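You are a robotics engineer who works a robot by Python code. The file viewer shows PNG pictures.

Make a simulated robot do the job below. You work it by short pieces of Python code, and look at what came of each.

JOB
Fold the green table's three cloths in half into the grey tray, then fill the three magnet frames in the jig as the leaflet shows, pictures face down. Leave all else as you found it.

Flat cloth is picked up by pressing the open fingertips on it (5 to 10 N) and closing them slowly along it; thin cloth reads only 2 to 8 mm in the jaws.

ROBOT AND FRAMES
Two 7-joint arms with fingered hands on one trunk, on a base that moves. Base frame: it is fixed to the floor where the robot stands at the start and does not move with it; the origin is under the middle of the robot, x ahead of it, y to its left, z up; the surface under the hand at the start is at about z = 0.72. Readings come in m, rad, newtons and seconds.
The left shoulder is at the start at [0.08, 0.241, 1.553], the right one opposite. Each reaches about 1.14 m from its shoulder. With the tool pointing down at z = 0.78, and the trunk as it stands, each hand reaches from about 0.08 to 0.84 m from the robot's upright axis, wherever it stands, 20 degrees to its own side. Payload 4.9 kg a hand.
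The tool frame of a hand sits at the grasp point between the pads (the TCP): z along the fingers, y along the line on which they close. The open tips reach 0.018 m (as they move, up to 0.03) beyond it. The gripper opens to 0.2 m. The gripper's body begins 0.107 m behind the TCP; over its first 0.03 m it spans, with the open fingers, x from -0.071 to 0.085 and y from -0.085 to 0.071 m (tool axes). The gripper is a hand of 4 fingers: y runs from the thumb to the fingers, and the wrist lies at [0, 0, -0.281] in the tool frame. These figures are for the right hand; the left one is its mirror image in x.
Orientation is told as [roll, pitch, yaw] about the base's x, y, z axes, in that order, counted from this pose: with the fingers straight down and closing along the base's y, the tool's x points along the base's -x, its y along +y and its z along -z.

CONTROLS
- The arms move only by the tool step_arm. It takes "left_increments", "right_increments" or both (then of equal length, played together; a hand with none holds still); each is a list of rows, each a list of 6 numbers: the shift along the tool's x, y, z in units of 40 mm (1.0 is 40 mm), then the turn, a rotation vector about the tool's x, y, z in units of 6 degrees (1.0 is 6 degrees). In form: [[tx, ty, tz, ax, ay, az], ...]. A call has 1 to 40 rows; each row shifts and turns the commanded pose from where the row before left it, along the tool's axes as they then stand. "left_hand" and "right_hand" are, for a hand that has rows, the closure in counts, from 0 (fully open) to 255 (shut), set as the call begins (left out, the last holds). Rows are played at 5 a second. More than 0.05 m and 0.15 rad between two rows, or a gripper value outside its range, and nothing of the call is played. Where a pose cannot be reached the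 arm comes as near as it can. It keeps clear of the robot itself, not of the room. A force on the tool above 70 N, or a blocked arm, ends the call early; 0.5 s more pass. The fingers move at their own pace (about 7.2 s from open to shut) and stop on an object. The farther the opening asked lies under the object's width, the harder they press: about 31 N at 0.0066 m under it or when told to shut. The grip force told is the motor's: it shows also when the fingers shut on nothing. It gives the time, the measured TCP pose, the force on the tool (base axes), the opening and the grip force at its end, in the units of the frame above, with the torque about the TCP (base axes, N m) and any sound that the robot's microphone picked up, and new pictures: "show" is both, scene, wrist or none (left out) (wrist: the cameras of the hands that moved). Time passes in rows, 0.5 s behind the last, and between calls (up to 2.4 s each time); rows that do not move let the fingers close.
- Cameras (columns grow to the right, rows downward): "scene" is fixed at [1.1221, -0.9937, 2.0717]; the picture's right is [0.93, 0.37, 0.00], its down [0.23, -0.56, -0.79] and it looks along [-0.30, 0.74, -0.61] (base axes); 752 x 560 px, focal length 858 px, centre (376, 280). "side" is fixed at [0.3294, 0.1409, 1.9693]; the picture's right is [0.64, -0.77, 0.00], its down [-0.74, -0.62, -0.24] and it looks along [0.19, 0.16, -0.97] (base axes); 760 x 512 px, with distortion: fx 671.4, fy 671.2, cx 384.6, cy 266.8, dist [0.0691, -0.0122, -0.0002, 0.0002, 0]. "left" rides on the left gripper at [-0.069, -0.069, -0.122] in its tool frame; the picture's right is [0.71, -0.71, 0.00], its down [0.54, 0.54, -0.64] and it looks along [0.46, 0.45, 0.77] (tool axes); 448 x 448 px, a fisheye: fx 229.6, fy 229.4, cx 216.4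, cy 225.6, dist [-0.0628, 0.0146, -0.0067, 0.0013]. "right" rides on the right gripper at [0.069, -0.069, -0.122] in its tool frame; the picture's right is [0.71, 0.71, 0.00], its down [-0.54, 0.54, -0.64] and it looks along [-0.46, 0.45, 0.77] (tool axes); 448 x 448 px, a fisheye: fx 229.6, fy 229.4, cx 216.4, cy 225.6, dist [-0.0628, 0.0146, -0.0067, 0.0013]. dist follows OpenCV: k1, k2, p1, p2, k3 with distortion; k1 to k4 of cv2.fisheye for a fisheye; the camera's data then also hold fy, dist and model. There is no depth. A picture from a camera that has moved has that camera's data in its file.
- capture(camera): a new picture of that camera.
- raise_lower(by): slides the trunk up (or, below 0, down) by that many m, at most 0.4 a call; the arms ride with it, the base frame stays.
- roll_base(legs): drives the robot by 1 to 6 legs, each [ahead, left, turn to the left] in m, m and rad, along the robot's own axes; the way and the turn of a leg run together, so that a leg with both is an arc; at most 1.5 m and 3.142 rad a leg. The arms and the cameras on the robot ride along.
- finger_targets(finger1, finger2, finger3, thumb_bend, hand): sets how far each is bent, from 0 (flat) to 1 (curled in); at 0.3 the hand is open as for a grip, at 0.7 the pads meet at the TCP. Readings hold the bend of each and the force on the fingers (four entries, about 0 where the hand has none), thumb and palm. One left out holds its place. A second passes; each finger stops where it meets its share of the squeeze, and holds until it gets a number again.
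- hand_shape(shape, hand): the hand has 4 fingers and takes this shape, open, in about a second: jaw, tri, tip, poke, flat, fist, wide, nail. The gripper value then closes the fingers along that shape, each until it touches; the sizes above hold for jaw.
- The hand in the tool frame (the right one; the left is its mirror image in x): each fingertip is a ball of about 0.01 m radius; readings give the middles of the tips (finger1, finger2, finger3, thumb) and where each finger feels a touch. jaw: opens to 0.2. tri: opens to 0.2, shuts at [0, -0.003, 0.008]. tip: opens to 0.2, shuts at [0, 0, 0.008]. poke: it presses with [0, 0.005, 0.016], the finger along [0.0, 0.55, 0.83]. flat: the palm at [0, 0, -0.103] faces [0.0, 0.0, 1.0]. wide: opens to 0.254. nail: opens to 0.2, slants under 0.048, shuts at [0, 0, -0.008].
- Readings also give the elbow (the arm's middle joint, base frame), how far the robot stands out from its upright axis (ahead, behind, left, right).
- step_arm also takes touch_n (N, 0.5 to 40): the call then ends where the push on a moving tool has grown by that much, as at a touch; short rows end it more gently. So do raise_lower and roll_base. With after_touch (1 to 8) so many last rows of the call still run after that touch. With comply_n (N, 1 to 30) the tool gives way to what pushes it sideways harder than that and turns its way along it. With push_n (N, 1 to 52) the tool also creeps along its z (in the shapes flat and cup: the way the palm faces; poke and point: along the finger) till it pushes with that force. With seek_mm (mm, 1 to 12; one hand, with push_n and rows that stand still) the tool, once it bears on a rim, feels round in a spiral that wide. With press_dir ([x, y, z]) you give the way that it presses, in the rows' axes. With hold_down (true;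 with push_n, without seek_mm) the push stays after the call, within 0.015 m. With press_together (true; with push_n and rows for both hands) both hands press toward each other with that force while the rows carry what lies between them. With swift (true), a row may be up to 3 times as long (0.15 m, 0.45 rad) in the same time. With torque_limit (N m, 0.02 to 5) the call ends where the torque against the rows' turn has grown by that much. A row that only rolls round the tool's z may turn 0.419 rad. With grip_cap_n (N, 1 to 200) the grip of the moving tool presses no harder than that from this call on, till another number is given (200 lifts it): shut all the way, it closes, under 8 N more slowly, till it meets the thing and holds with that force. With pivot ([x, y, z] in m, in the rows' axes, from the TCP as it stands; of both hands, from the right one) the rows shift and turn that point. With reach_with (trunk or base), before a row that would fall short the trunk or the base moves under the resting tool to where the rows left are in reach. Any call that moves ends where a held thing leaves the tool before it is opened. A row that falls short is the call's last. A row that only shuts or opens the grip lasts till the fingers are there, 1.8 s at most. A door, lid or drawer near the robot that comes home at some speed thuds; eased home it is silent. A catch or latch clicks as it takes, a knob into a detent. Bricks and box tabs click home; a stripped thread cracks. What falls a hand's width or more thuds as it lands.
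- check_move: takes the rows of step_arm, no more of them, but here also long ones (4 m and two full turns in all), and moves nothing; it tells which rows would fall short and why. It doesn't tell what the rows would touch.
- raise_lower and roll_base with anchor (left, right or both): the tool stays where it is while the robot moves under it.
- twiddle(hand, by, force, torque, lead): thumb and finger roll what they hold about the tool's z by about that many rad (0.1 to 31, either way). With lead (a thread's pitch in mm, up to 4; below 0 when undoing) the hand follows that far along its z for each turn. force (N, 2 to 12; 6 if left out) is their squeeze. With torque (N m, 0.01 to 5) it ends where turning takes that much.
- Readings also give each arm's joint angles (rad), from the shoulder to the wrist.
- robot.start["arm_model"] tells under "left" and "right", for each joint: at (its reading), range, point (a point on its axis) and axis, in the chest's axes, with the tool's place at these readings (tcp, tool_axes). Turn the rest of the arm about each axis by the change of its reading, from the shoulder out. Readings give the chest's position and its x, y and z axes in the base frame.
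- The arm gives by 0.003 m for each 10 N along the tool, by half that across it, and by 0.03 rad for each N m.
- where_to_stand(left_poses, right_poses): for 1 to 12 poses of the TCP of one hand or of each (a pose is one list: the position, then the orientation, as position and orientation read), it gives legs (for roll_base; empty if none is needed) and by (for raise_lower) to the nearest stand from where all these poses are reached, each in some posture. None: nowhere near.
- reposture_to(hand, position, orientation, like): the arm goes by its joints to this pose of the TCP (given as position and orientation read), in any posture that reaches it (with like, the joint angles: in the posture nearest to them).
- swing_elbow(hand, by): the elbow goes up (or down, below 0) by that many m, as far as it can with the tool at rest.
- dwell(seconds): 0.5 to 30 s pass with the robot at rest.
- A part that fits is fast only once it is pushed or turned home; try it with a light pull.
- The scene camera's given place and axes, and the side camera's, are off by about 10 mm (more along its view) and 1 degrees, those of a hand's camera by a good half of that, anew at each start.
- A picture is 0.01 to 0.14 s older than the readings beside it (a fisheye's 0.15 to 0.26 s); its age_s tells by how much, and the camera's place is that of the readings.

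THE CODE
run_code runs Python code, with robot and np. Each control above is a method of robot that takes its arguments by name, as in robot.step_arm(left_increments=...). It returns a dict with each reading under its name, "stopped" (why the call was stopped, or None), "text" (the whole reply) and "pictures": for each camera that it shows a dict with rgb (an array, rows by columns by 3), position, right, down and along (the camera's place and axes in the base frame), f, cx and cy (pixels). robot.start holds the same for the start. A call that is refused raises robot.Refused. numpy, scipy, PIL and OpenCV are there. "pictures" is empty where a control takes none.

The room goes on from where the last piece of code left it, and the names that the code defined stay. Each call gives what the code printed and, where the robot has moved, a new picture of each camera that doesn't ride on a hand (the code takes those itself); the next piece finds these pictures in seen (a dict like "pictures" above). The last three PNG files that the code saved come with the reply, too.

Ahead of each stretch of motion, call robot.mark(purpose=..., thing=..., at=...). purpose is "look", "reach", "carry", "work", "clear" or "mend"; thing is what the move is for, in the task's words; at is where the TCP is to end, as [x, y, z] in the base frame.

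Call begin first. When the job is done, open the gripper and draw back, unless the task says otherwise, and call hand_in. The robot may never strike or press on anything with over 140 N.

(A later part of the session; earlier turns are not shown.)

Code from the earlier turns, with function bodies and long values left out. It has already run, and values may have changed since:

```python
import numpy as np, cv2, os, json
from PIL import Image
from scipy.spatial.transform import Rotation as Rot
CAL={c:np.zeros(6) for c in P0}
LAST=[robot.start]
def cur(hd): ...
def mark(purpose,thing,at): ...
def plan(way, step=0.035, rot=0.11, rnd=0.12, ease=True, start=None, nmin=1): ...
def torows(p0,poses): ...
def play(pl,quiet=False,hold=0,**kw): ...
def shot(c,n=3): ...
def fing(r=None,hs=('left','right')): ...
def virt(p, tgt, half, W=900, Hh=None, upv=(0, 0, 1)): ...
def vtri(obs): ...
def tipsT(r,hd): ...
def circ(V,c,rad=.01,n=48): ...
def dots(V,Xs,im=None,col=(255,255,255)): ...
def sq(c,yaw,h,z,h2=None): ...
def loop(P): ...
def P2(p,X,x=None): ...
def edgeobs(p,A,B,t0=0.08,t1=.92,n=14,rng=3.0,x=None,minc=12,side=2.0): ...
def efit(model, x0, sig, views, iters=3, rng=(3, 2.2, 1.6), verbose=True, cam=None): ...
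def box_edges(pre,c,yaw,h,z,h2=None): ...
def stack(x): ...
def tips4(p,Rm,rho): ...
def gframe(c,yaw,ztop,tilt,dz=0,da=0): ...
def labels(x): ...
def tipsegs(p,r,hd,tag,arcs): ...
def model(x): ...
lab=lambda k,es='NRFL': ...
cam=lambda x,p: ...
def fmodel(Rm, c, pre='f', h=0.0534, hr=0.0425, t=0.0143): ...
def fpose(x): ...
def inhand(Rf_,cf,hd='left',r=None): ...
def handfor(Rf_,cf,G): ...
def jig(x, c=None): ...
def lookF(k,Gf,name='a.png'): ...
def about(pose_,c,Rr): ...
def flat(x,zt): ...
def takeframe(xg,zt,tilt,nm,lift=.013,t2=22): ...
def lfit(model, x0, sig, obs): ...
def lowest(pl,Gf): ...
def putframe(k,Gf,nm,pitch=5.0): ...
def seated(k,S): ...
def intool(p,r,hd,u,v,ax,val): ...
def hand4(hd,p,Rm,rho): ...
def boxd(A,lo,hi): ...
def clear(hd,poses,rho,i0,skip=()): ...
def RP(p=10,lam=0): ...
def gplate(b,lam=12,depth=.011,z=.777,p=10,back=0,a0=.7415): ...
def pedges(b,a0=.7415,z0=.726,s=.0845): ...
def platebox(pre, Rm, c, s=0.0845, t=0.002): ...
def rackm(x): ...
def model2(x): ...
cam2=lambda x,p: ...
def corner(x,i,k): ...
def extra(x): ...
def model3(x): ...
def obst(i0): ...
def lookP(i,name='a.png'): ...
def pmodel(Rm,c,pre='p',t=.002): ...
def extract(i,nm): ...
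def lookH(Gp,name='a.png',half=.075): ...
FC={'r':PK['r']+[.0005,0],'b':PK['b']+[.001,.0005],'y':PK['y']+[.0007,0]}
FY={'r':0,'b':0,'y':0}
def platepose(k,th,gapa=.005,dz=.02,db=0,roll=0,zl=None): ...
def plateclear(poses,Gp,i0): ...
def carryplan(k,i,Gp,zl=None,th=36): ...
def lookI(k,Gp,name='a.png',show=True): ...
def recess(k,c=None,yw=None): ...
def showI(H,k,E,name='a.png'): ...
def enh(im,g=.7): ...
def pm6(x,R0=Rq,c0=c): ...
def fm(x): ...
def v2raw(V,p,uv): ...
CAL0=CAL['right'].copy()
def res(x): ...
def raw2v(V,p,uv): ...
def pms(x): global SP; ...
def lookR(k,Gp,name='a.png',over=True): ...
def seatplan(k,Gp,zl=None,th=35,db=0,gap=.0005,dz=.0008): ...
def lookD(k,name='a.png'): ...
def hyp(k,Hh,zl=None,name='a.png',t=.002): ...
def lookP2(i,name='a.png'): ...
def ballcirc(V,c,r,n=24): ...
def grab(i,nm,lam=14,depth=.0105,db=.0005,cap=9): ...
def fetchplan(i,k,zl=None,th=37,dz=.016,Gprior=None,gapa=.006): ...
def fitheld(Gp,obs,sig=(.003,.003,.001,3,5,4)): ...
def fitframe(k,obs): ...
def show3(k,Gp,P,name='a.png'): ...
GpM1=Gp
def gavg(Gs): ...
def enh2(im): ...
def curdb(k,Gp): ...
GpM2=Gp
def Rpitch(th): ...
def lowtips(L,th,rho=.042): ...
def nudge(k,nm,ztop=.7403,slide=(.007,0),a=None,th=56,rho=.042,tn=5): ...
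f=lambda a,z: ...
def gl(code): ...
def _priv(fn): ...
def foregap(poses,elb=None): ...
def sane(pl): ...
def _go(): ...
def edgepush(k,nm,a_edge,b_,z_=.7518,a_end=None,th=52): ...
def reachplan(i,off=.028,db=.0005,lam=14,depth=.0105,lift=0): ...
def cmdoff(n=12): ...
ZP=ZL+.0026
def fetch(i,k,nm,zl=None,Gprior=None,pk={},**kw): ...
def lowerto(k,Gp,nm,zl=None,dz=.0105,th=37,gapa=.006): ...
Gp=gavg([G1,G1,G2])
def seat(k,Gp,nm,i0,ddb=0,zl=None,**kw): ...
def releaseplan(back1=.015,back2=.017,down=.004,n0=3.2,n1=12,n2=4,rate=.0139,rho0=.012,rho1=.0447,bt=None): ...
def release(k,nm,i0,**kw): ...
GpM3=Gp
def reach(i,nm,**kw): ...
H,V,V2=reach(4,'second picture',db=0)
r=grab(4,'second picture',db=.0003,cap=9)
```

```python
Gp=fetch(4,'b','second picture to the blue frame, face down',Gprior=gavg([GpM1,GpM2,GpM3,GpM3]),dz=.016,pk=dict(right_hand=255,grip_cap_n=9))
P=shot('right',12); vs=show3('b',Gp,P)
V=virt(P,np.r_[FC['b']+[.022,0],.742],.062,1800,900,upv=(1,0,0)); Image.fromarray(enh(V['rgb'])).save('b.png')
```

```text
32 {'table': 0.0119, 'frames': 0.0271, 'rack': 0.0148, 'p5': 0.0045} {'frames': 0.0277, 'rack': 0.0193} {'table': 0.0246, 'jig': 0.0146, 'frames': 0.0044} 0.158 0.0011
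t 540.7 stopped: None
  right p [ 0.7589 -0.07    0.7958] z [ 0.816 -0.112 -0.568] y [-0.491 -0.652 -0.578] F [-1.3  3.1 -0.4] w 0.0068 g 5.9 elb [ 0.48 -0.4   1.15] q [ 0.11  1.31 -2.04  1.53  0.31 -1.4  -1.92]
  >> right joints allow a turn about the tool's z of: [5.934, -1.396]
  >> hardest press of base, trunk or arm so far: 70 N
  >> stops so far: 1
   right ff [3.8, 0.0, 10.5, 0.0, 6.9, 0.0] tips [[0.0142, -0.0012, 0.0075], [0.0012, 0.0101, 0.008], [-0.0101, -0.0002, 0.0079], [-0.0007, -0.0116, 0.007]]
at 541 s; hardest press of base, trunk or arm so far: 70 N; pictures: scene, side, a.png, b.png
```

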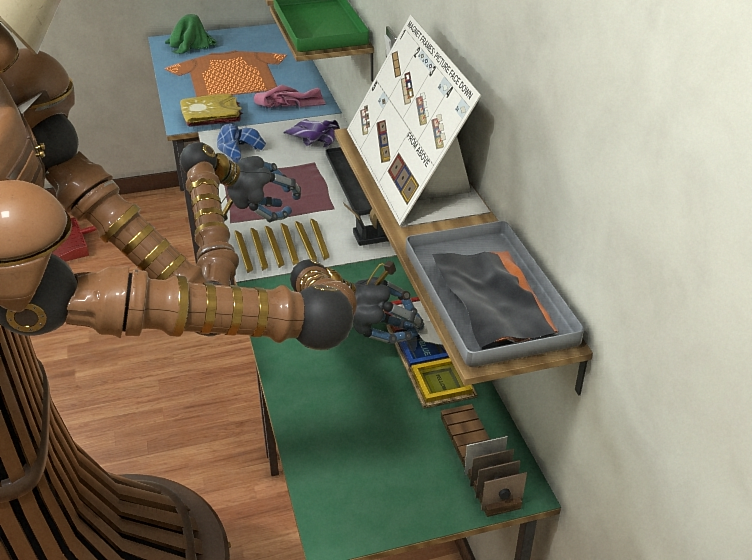

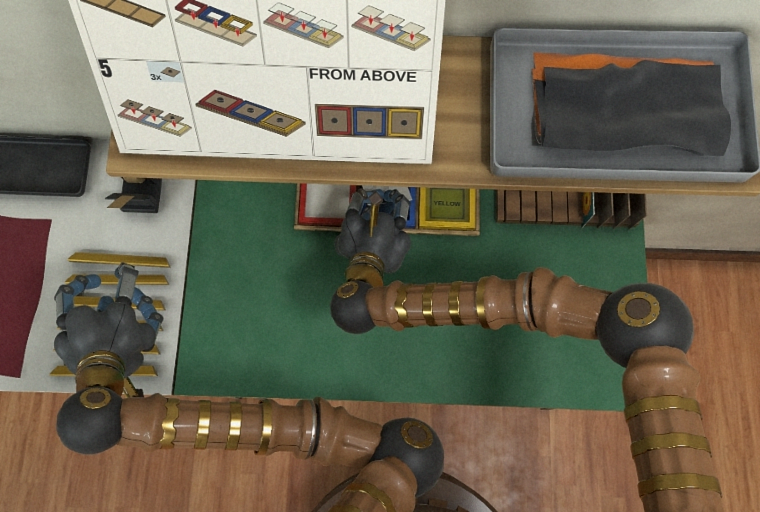

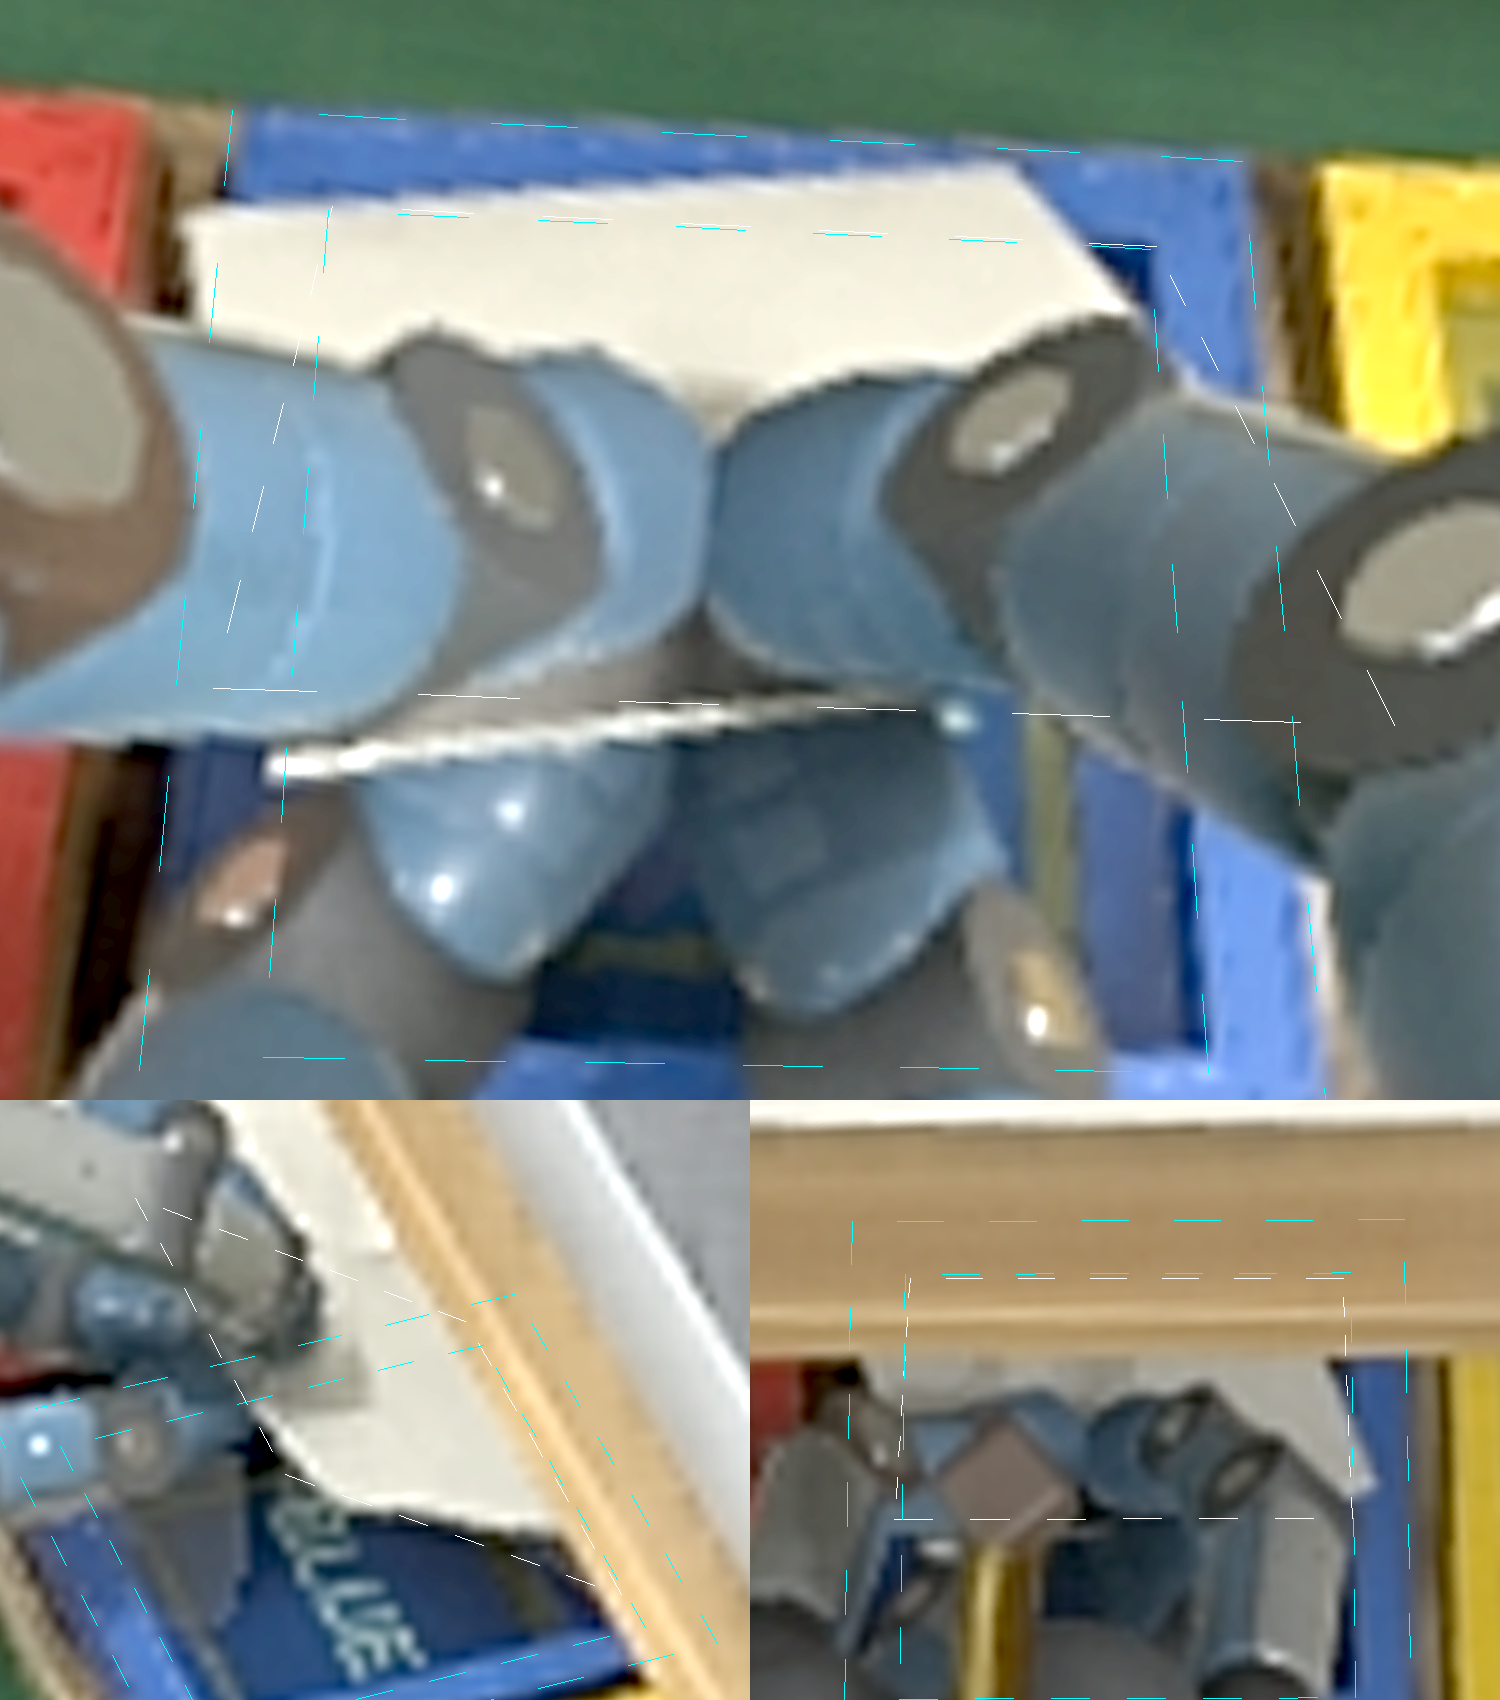

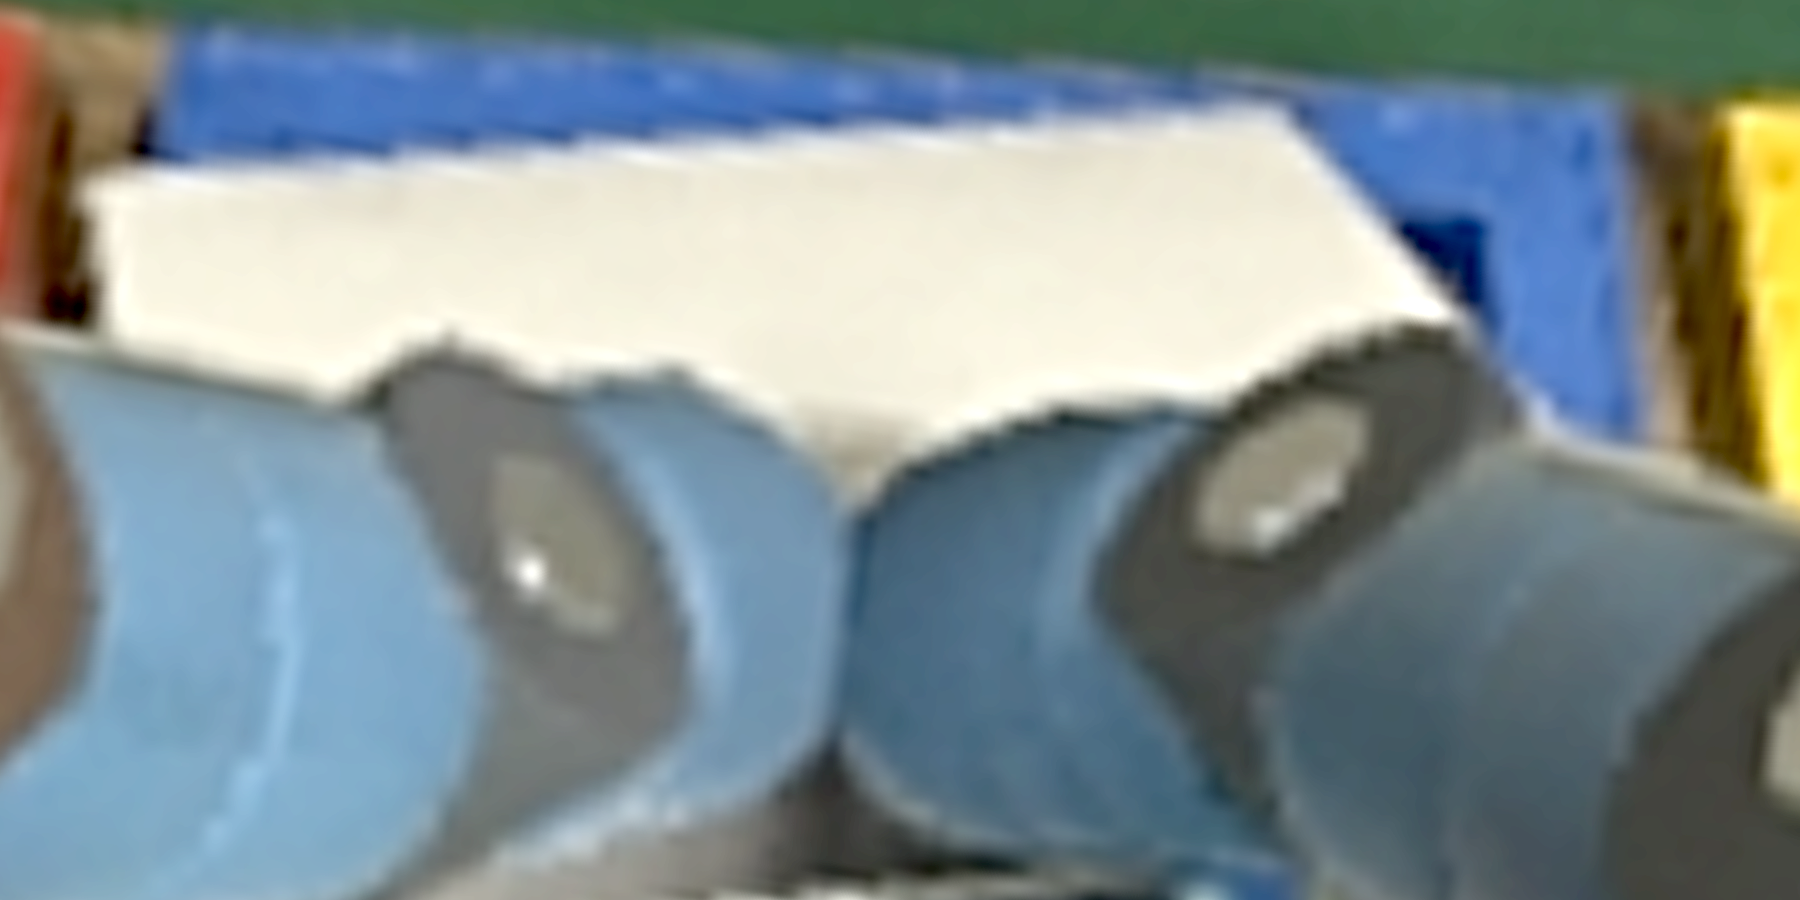

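```python
oP=[(V,'ptF',100,176),(V,'ptF',700,139),(V,'ptF',1270,106),(V,'ptL',91,200),(V,'ptL',105,325),(V,'ptR',1292,120),(V,'ptR',1457,315),(vs[0],'pmN',280,767),(vs[0],'pmN',650,722),(vs[0],'pmN',860,698),
 (vs[1],'pbR',360,406),(vs[1],'pbR',560,433),(vs[1],'pmN',268,328),(vs[1],'pmN',332,393),(vs[2],'ptR',580,262),(vs[2],'ptR',622,378),(vs[2],'pmN',190,448),(vs[2],'pmN',610,395),(vs[2],'ptL',112,265)]
G1=fitheld(Gp,oP,sig=(.004,.006,.0012,5,6,15))
G2=fitheld(Gp,oP[:10],sig=(.004,.006,.0012,5,6,15))
fb=fitframe('b',[(V,'ftF',200,25),(V,'ftF',1500,88),(V,'ftL',175,50),(V,'ftL',160,140),(V,'ftR',1622,130),(V,'ftR',1648,400),(V,'fsR',1487,260),(V,'fsF',1440,213),(vs[0],'fsR',1205,1020),(vs[0],'fsN',1150,1053),(vs[0],'fsN',600,1042)])
FC['b'],FY['b']=fb; _=show3('b',G1,P)
pp,RR=cur('right'); Rq_,cq_=RR@G1[0],pp+RR@G1[1]; print('tips in plate frame',((tipsT(LAST[0],'right')-cq_)@Rq_).round(4))
```

```text
res [-3. -0.  0.  0.  5.  3.  0. -3. -4. -3.  1. -1. 11.  1. 10.  4.  3. 10.  2.]
dx [ 0.0009 -0.0018  0.0014 -1.0853 -2.2022 12.376 ] far [[0.8329, -0.1054, 0.745], [0.8178, -0.0244, 0.7545]] rpy [ 7.9 34.  15. ]
res [ 0.  1. -1. -0.  1. -0.  1.  1. -1. -0.]
dx [ 0.0009 -0.0008  0.0014 -1.7134 -2.1196 11.5235] far [[0.8328, -0.1056, 0.7455], [0.8181, -0.0243, 0.7535]] rpy [ 6.7 34.2 14. ]
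res [-8. -4. -9. -4. -3. -4. -5.  0. -3. -6. -7.]
frame b [ 0.7872 -0.0793] -0.22
tips in plate frame [[-0.0347  0.0005  0.009 ]
 [-0.0334  0.0028 -0.008 ]
 [-0.0286  0.0173 -0.0075]
 [-0.0293  0.0178  0.0073]]
at 541 s; hardest press of base, trunk or arm so far: 70 N; pictures: a.png
```

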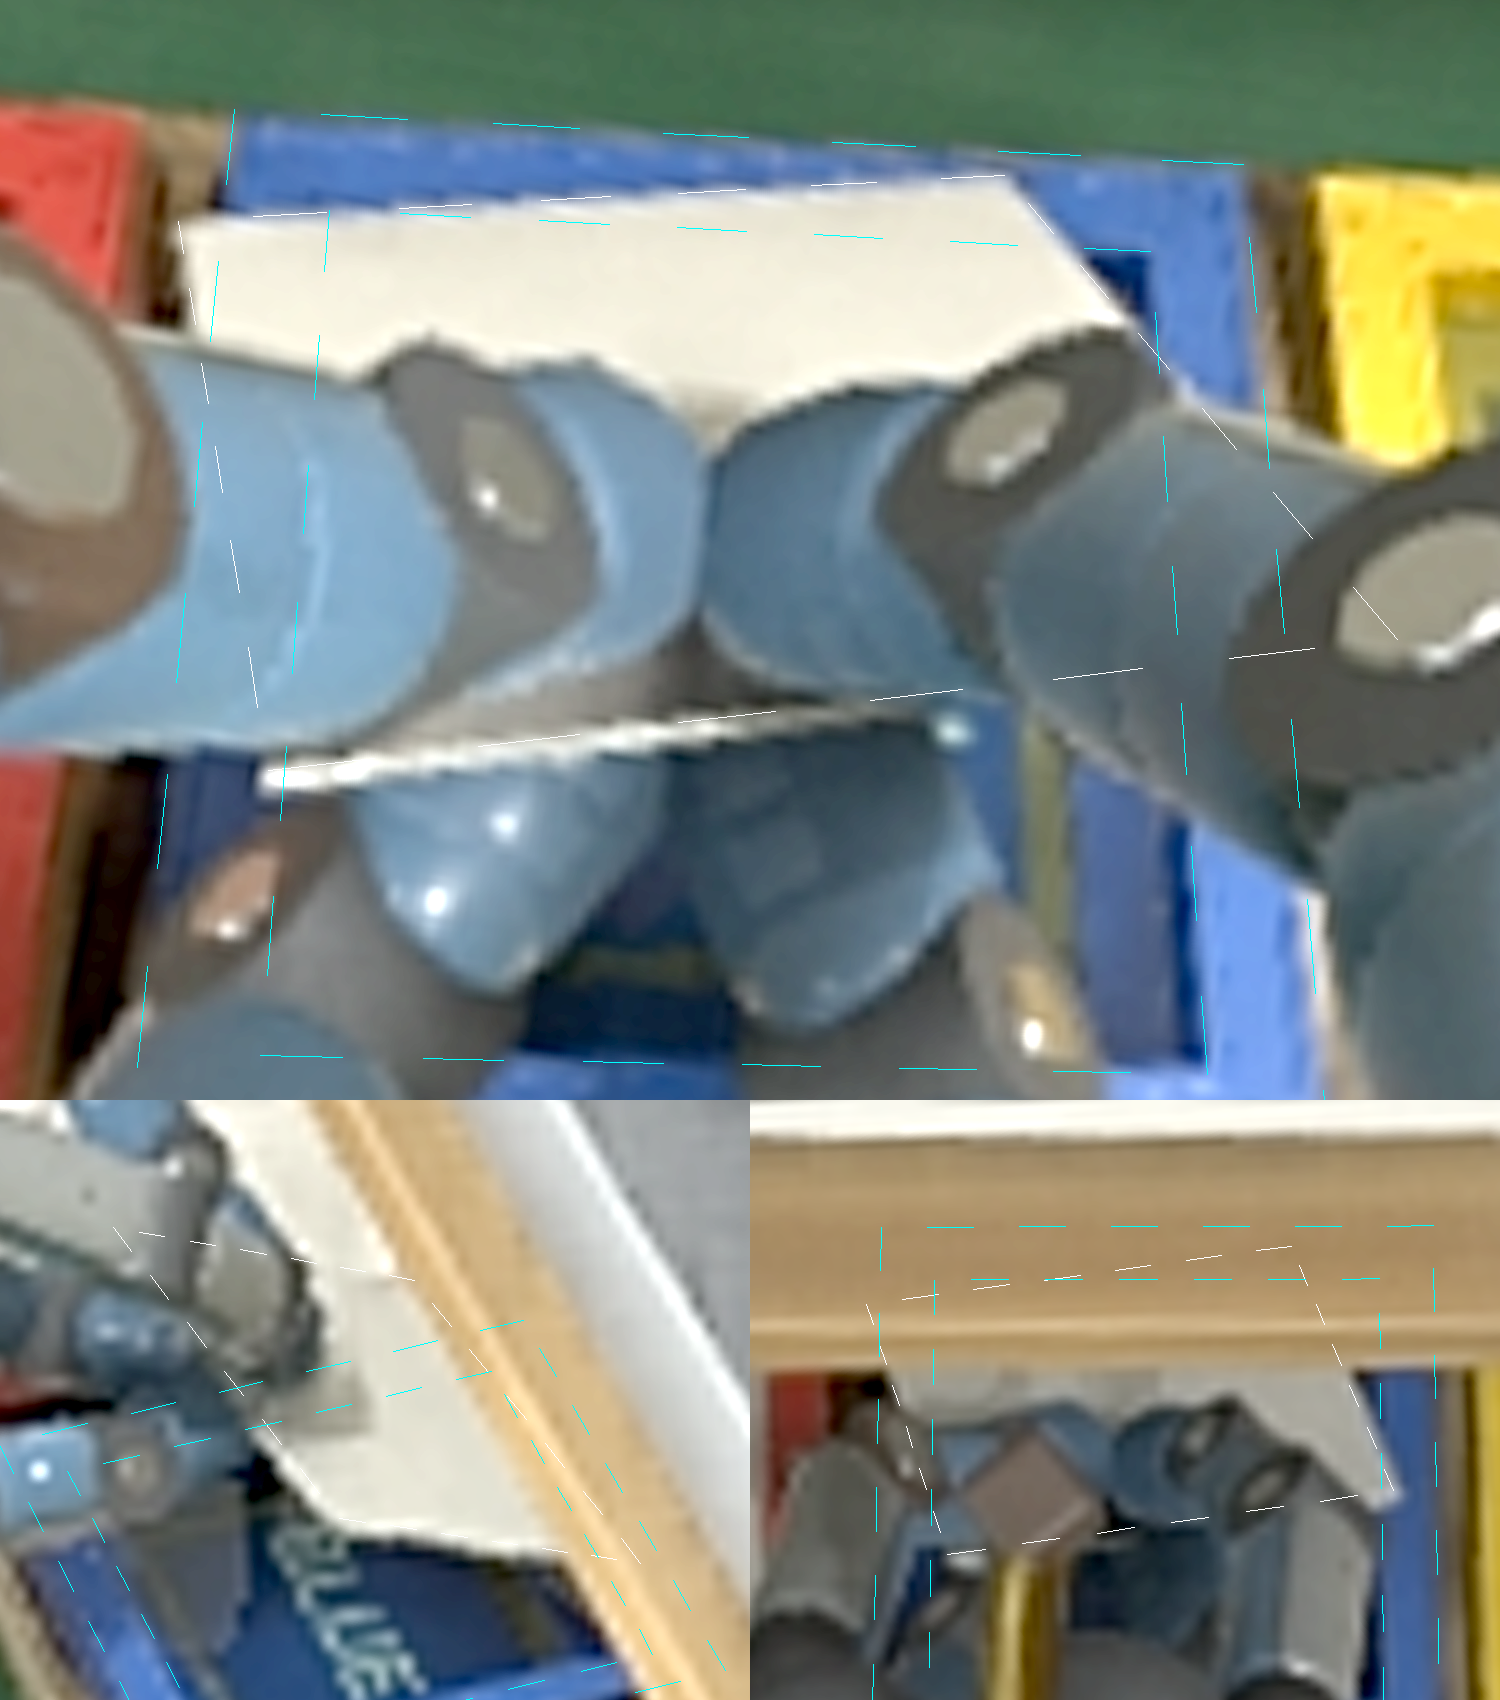

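```python
def lowerto(k,Gp,nm,zl=None,dz=.0105,th=37,gapa=.006,rot=.025):
    hp=handfor(*platepose(k,th,gapa=gapa,dz=dz,zl=zl),Gp); print(hp[0]-cur('right')[0], np.degrees(Rot.from_matrix(hp[1]@cur('right')[1].T).as_rotvec()))
    pl=plan({'right':[hp]},step=.003,rot=rot); P_=pl['right'][1]; print(len(P_),sane(pl),clear('right',P_,.012,9),foregap(P_).min()); mark('carry',nm,hp[0]); return play(pl)
Gp=gavg([G1,G2]); r=lowerto('b',Gp,'second picture into the blue frame',dz=.0115,th=36,rot=.04); fing(hs=['right'])
P,V=lookR('b',Gp)
```

```text
[ 0.0004  0.0027 -0.0073] [ -6.1675   1.1443 -10.5524]
7 0.0012 {'jig': 0.0275, 'frames': 0.0173} 0.127
t 542.6 stopped: None
  right p [ 0.7593 -0.0666  0.7883] z [ 0.761 -0.323 -0.562] y [-0.623 -0.605 -0.496] F [-0.1  1.6  0.5] w 0.0067 g 5.9 elb [ 0.47 -0.34  1.14] q [-0.04  1.27 -1.98  1.34  0.44 -1.55 -1.95]
  >> right joints allow a turn about the tool's z of: [5.76, -1.396]
  >> hardest press of base, trunk or arm so far: 70 N
  >> stops so far: 1
   right ff [3.9, 0.1, 10.6, 0.0, 7.0, 0.0] tips [[0.0142, -0.0012, 0.0075], [0.0012, 0.0101, 0.008], [-0.0101, -0.0002, 0.0079], [0.0001, -0.0116, 0.0081]]
at 543 s; hardest press of base, trunk or arm so far: 70 N; pictures: scene, side, a.png
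```

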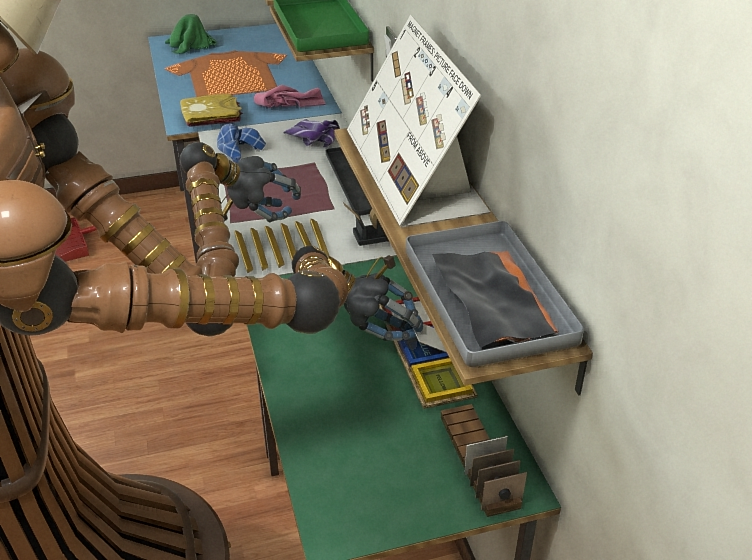

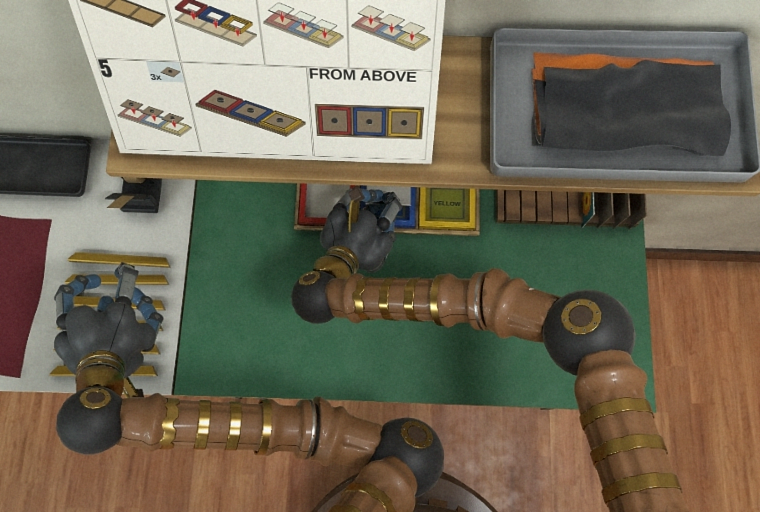

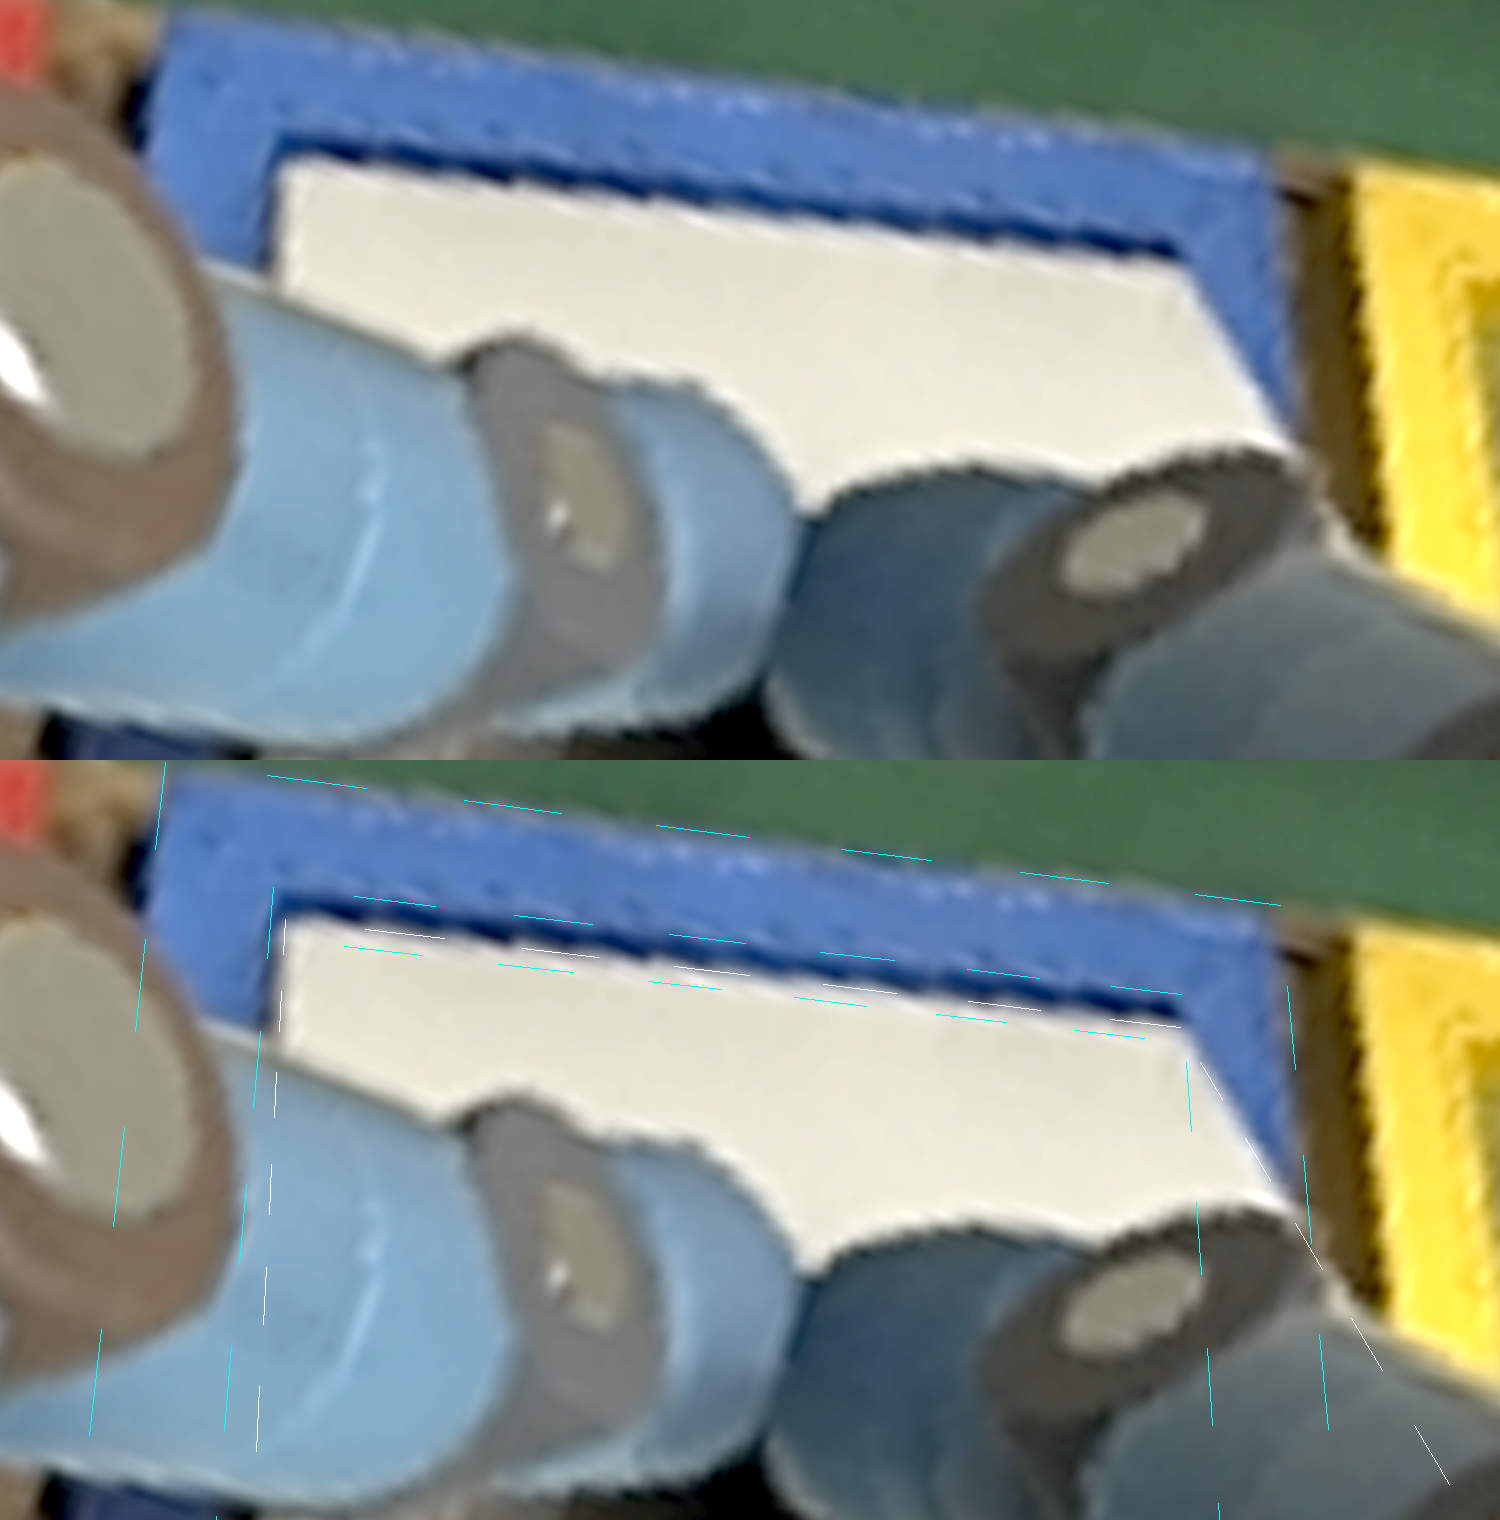

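```python
r=seat('b',Gp,'second picture into the blue frame',5,zl=ZP,th=34,gap=.001)
P,V=lookR('b',Gp)
```

```text
db 0.0003 7 {'table': 0.0265, 'jig': 0.0165, 'frames': 0.0063} 0.0008
t 544.5 stopped: None
  right p [ 0.7602 -0.0663  0.7785] z [ 0.785 -0.317 -0.533] y [-0.598 -0.613 -0.516] F [-5.4  2.9  2.3] w 0.0065 g 9.0 elb [ 0.46 -0.33  1.13] q [-0.05  1.25 -2.    1.31  0.39 -1.54 -1.92]
  >> right joints allow a turn about the tool's z of: [5.76, -1.396]
  >> hardest press of base, trunk or arm so far: 70 N
  >> stops so far: 1
   right ff [7.4, 0.1, 15.1, 0.0, 9.3, 0.0] tips [[0.0144, -0.0016, 0.0057], [0.0022, 0.0107, 0.0082], [-0.0101, -0.0002, 0.0079], [-0.0001, -0.012, 0.0067]]
at 545 s; hardest press of base, trunk or arm so far: 70 N; pictures: scene, side, a.png
```

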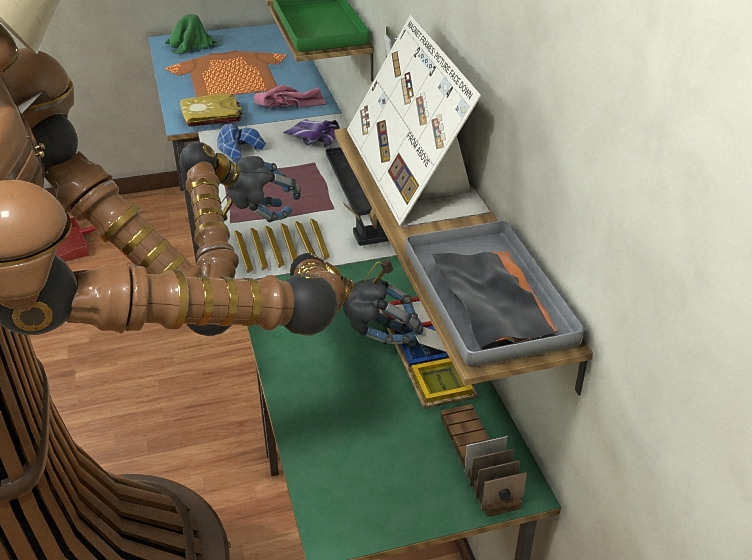

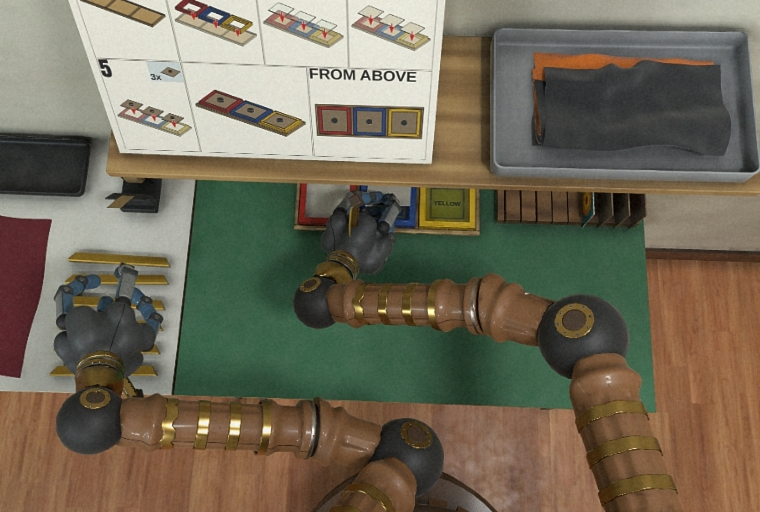

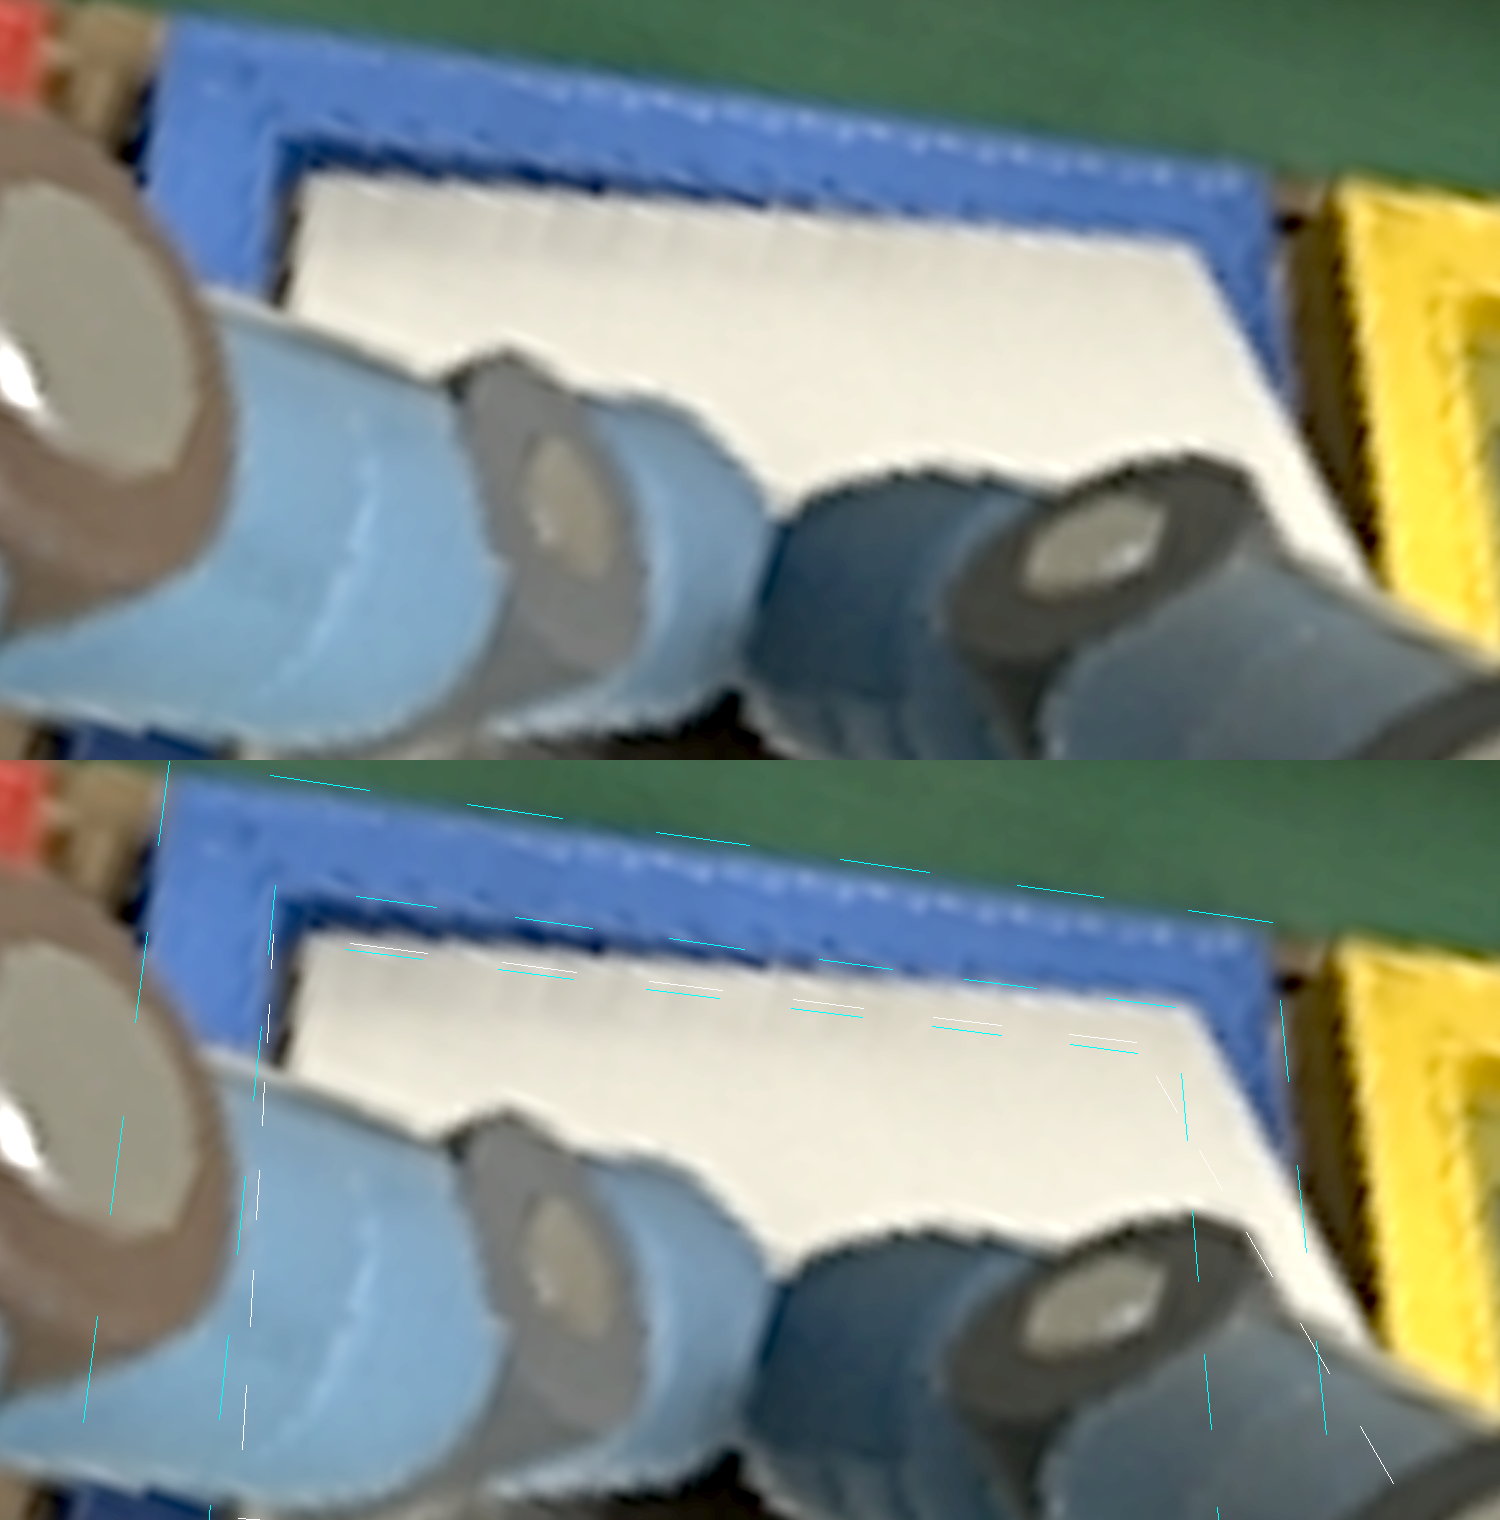

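```python
vs=show3('b',Gp,P)
oP=[(V,'ptF',310,177),(V,'ptF',750,210),(V,'ptF',1185,245),(V,'ptL',303,190),(V,'ptL',290,300),(V,'ptR',1194,255),(V,'ptR',1362,570)]
G3=fitheld(Gp,oP,sig=(.002,.002,.0012,6,5,4)); print(FC['b'],FC['b']+.0425,FC['b']-.0425)
vs=show3('b',G3,P)
```

```text
res [-0.  1. -1.  0.  1.  1.  1.]
dx [-0.0016 -0.0005  0.0011 -4.0613 -1.615  -1.8077] far [[0.8278, -0.1224, 0.7407], [0.8266, -0.0397, 0.734]] rpy [-5.5 32.3 -2.2]
[ 0.7872 -0.0793] [ 0.8297 -0.0368] [ 0.7447 -0.1218]
at 545 s; hardest press of base, trunk or arm so far: 70 N; pictures: a.png
```

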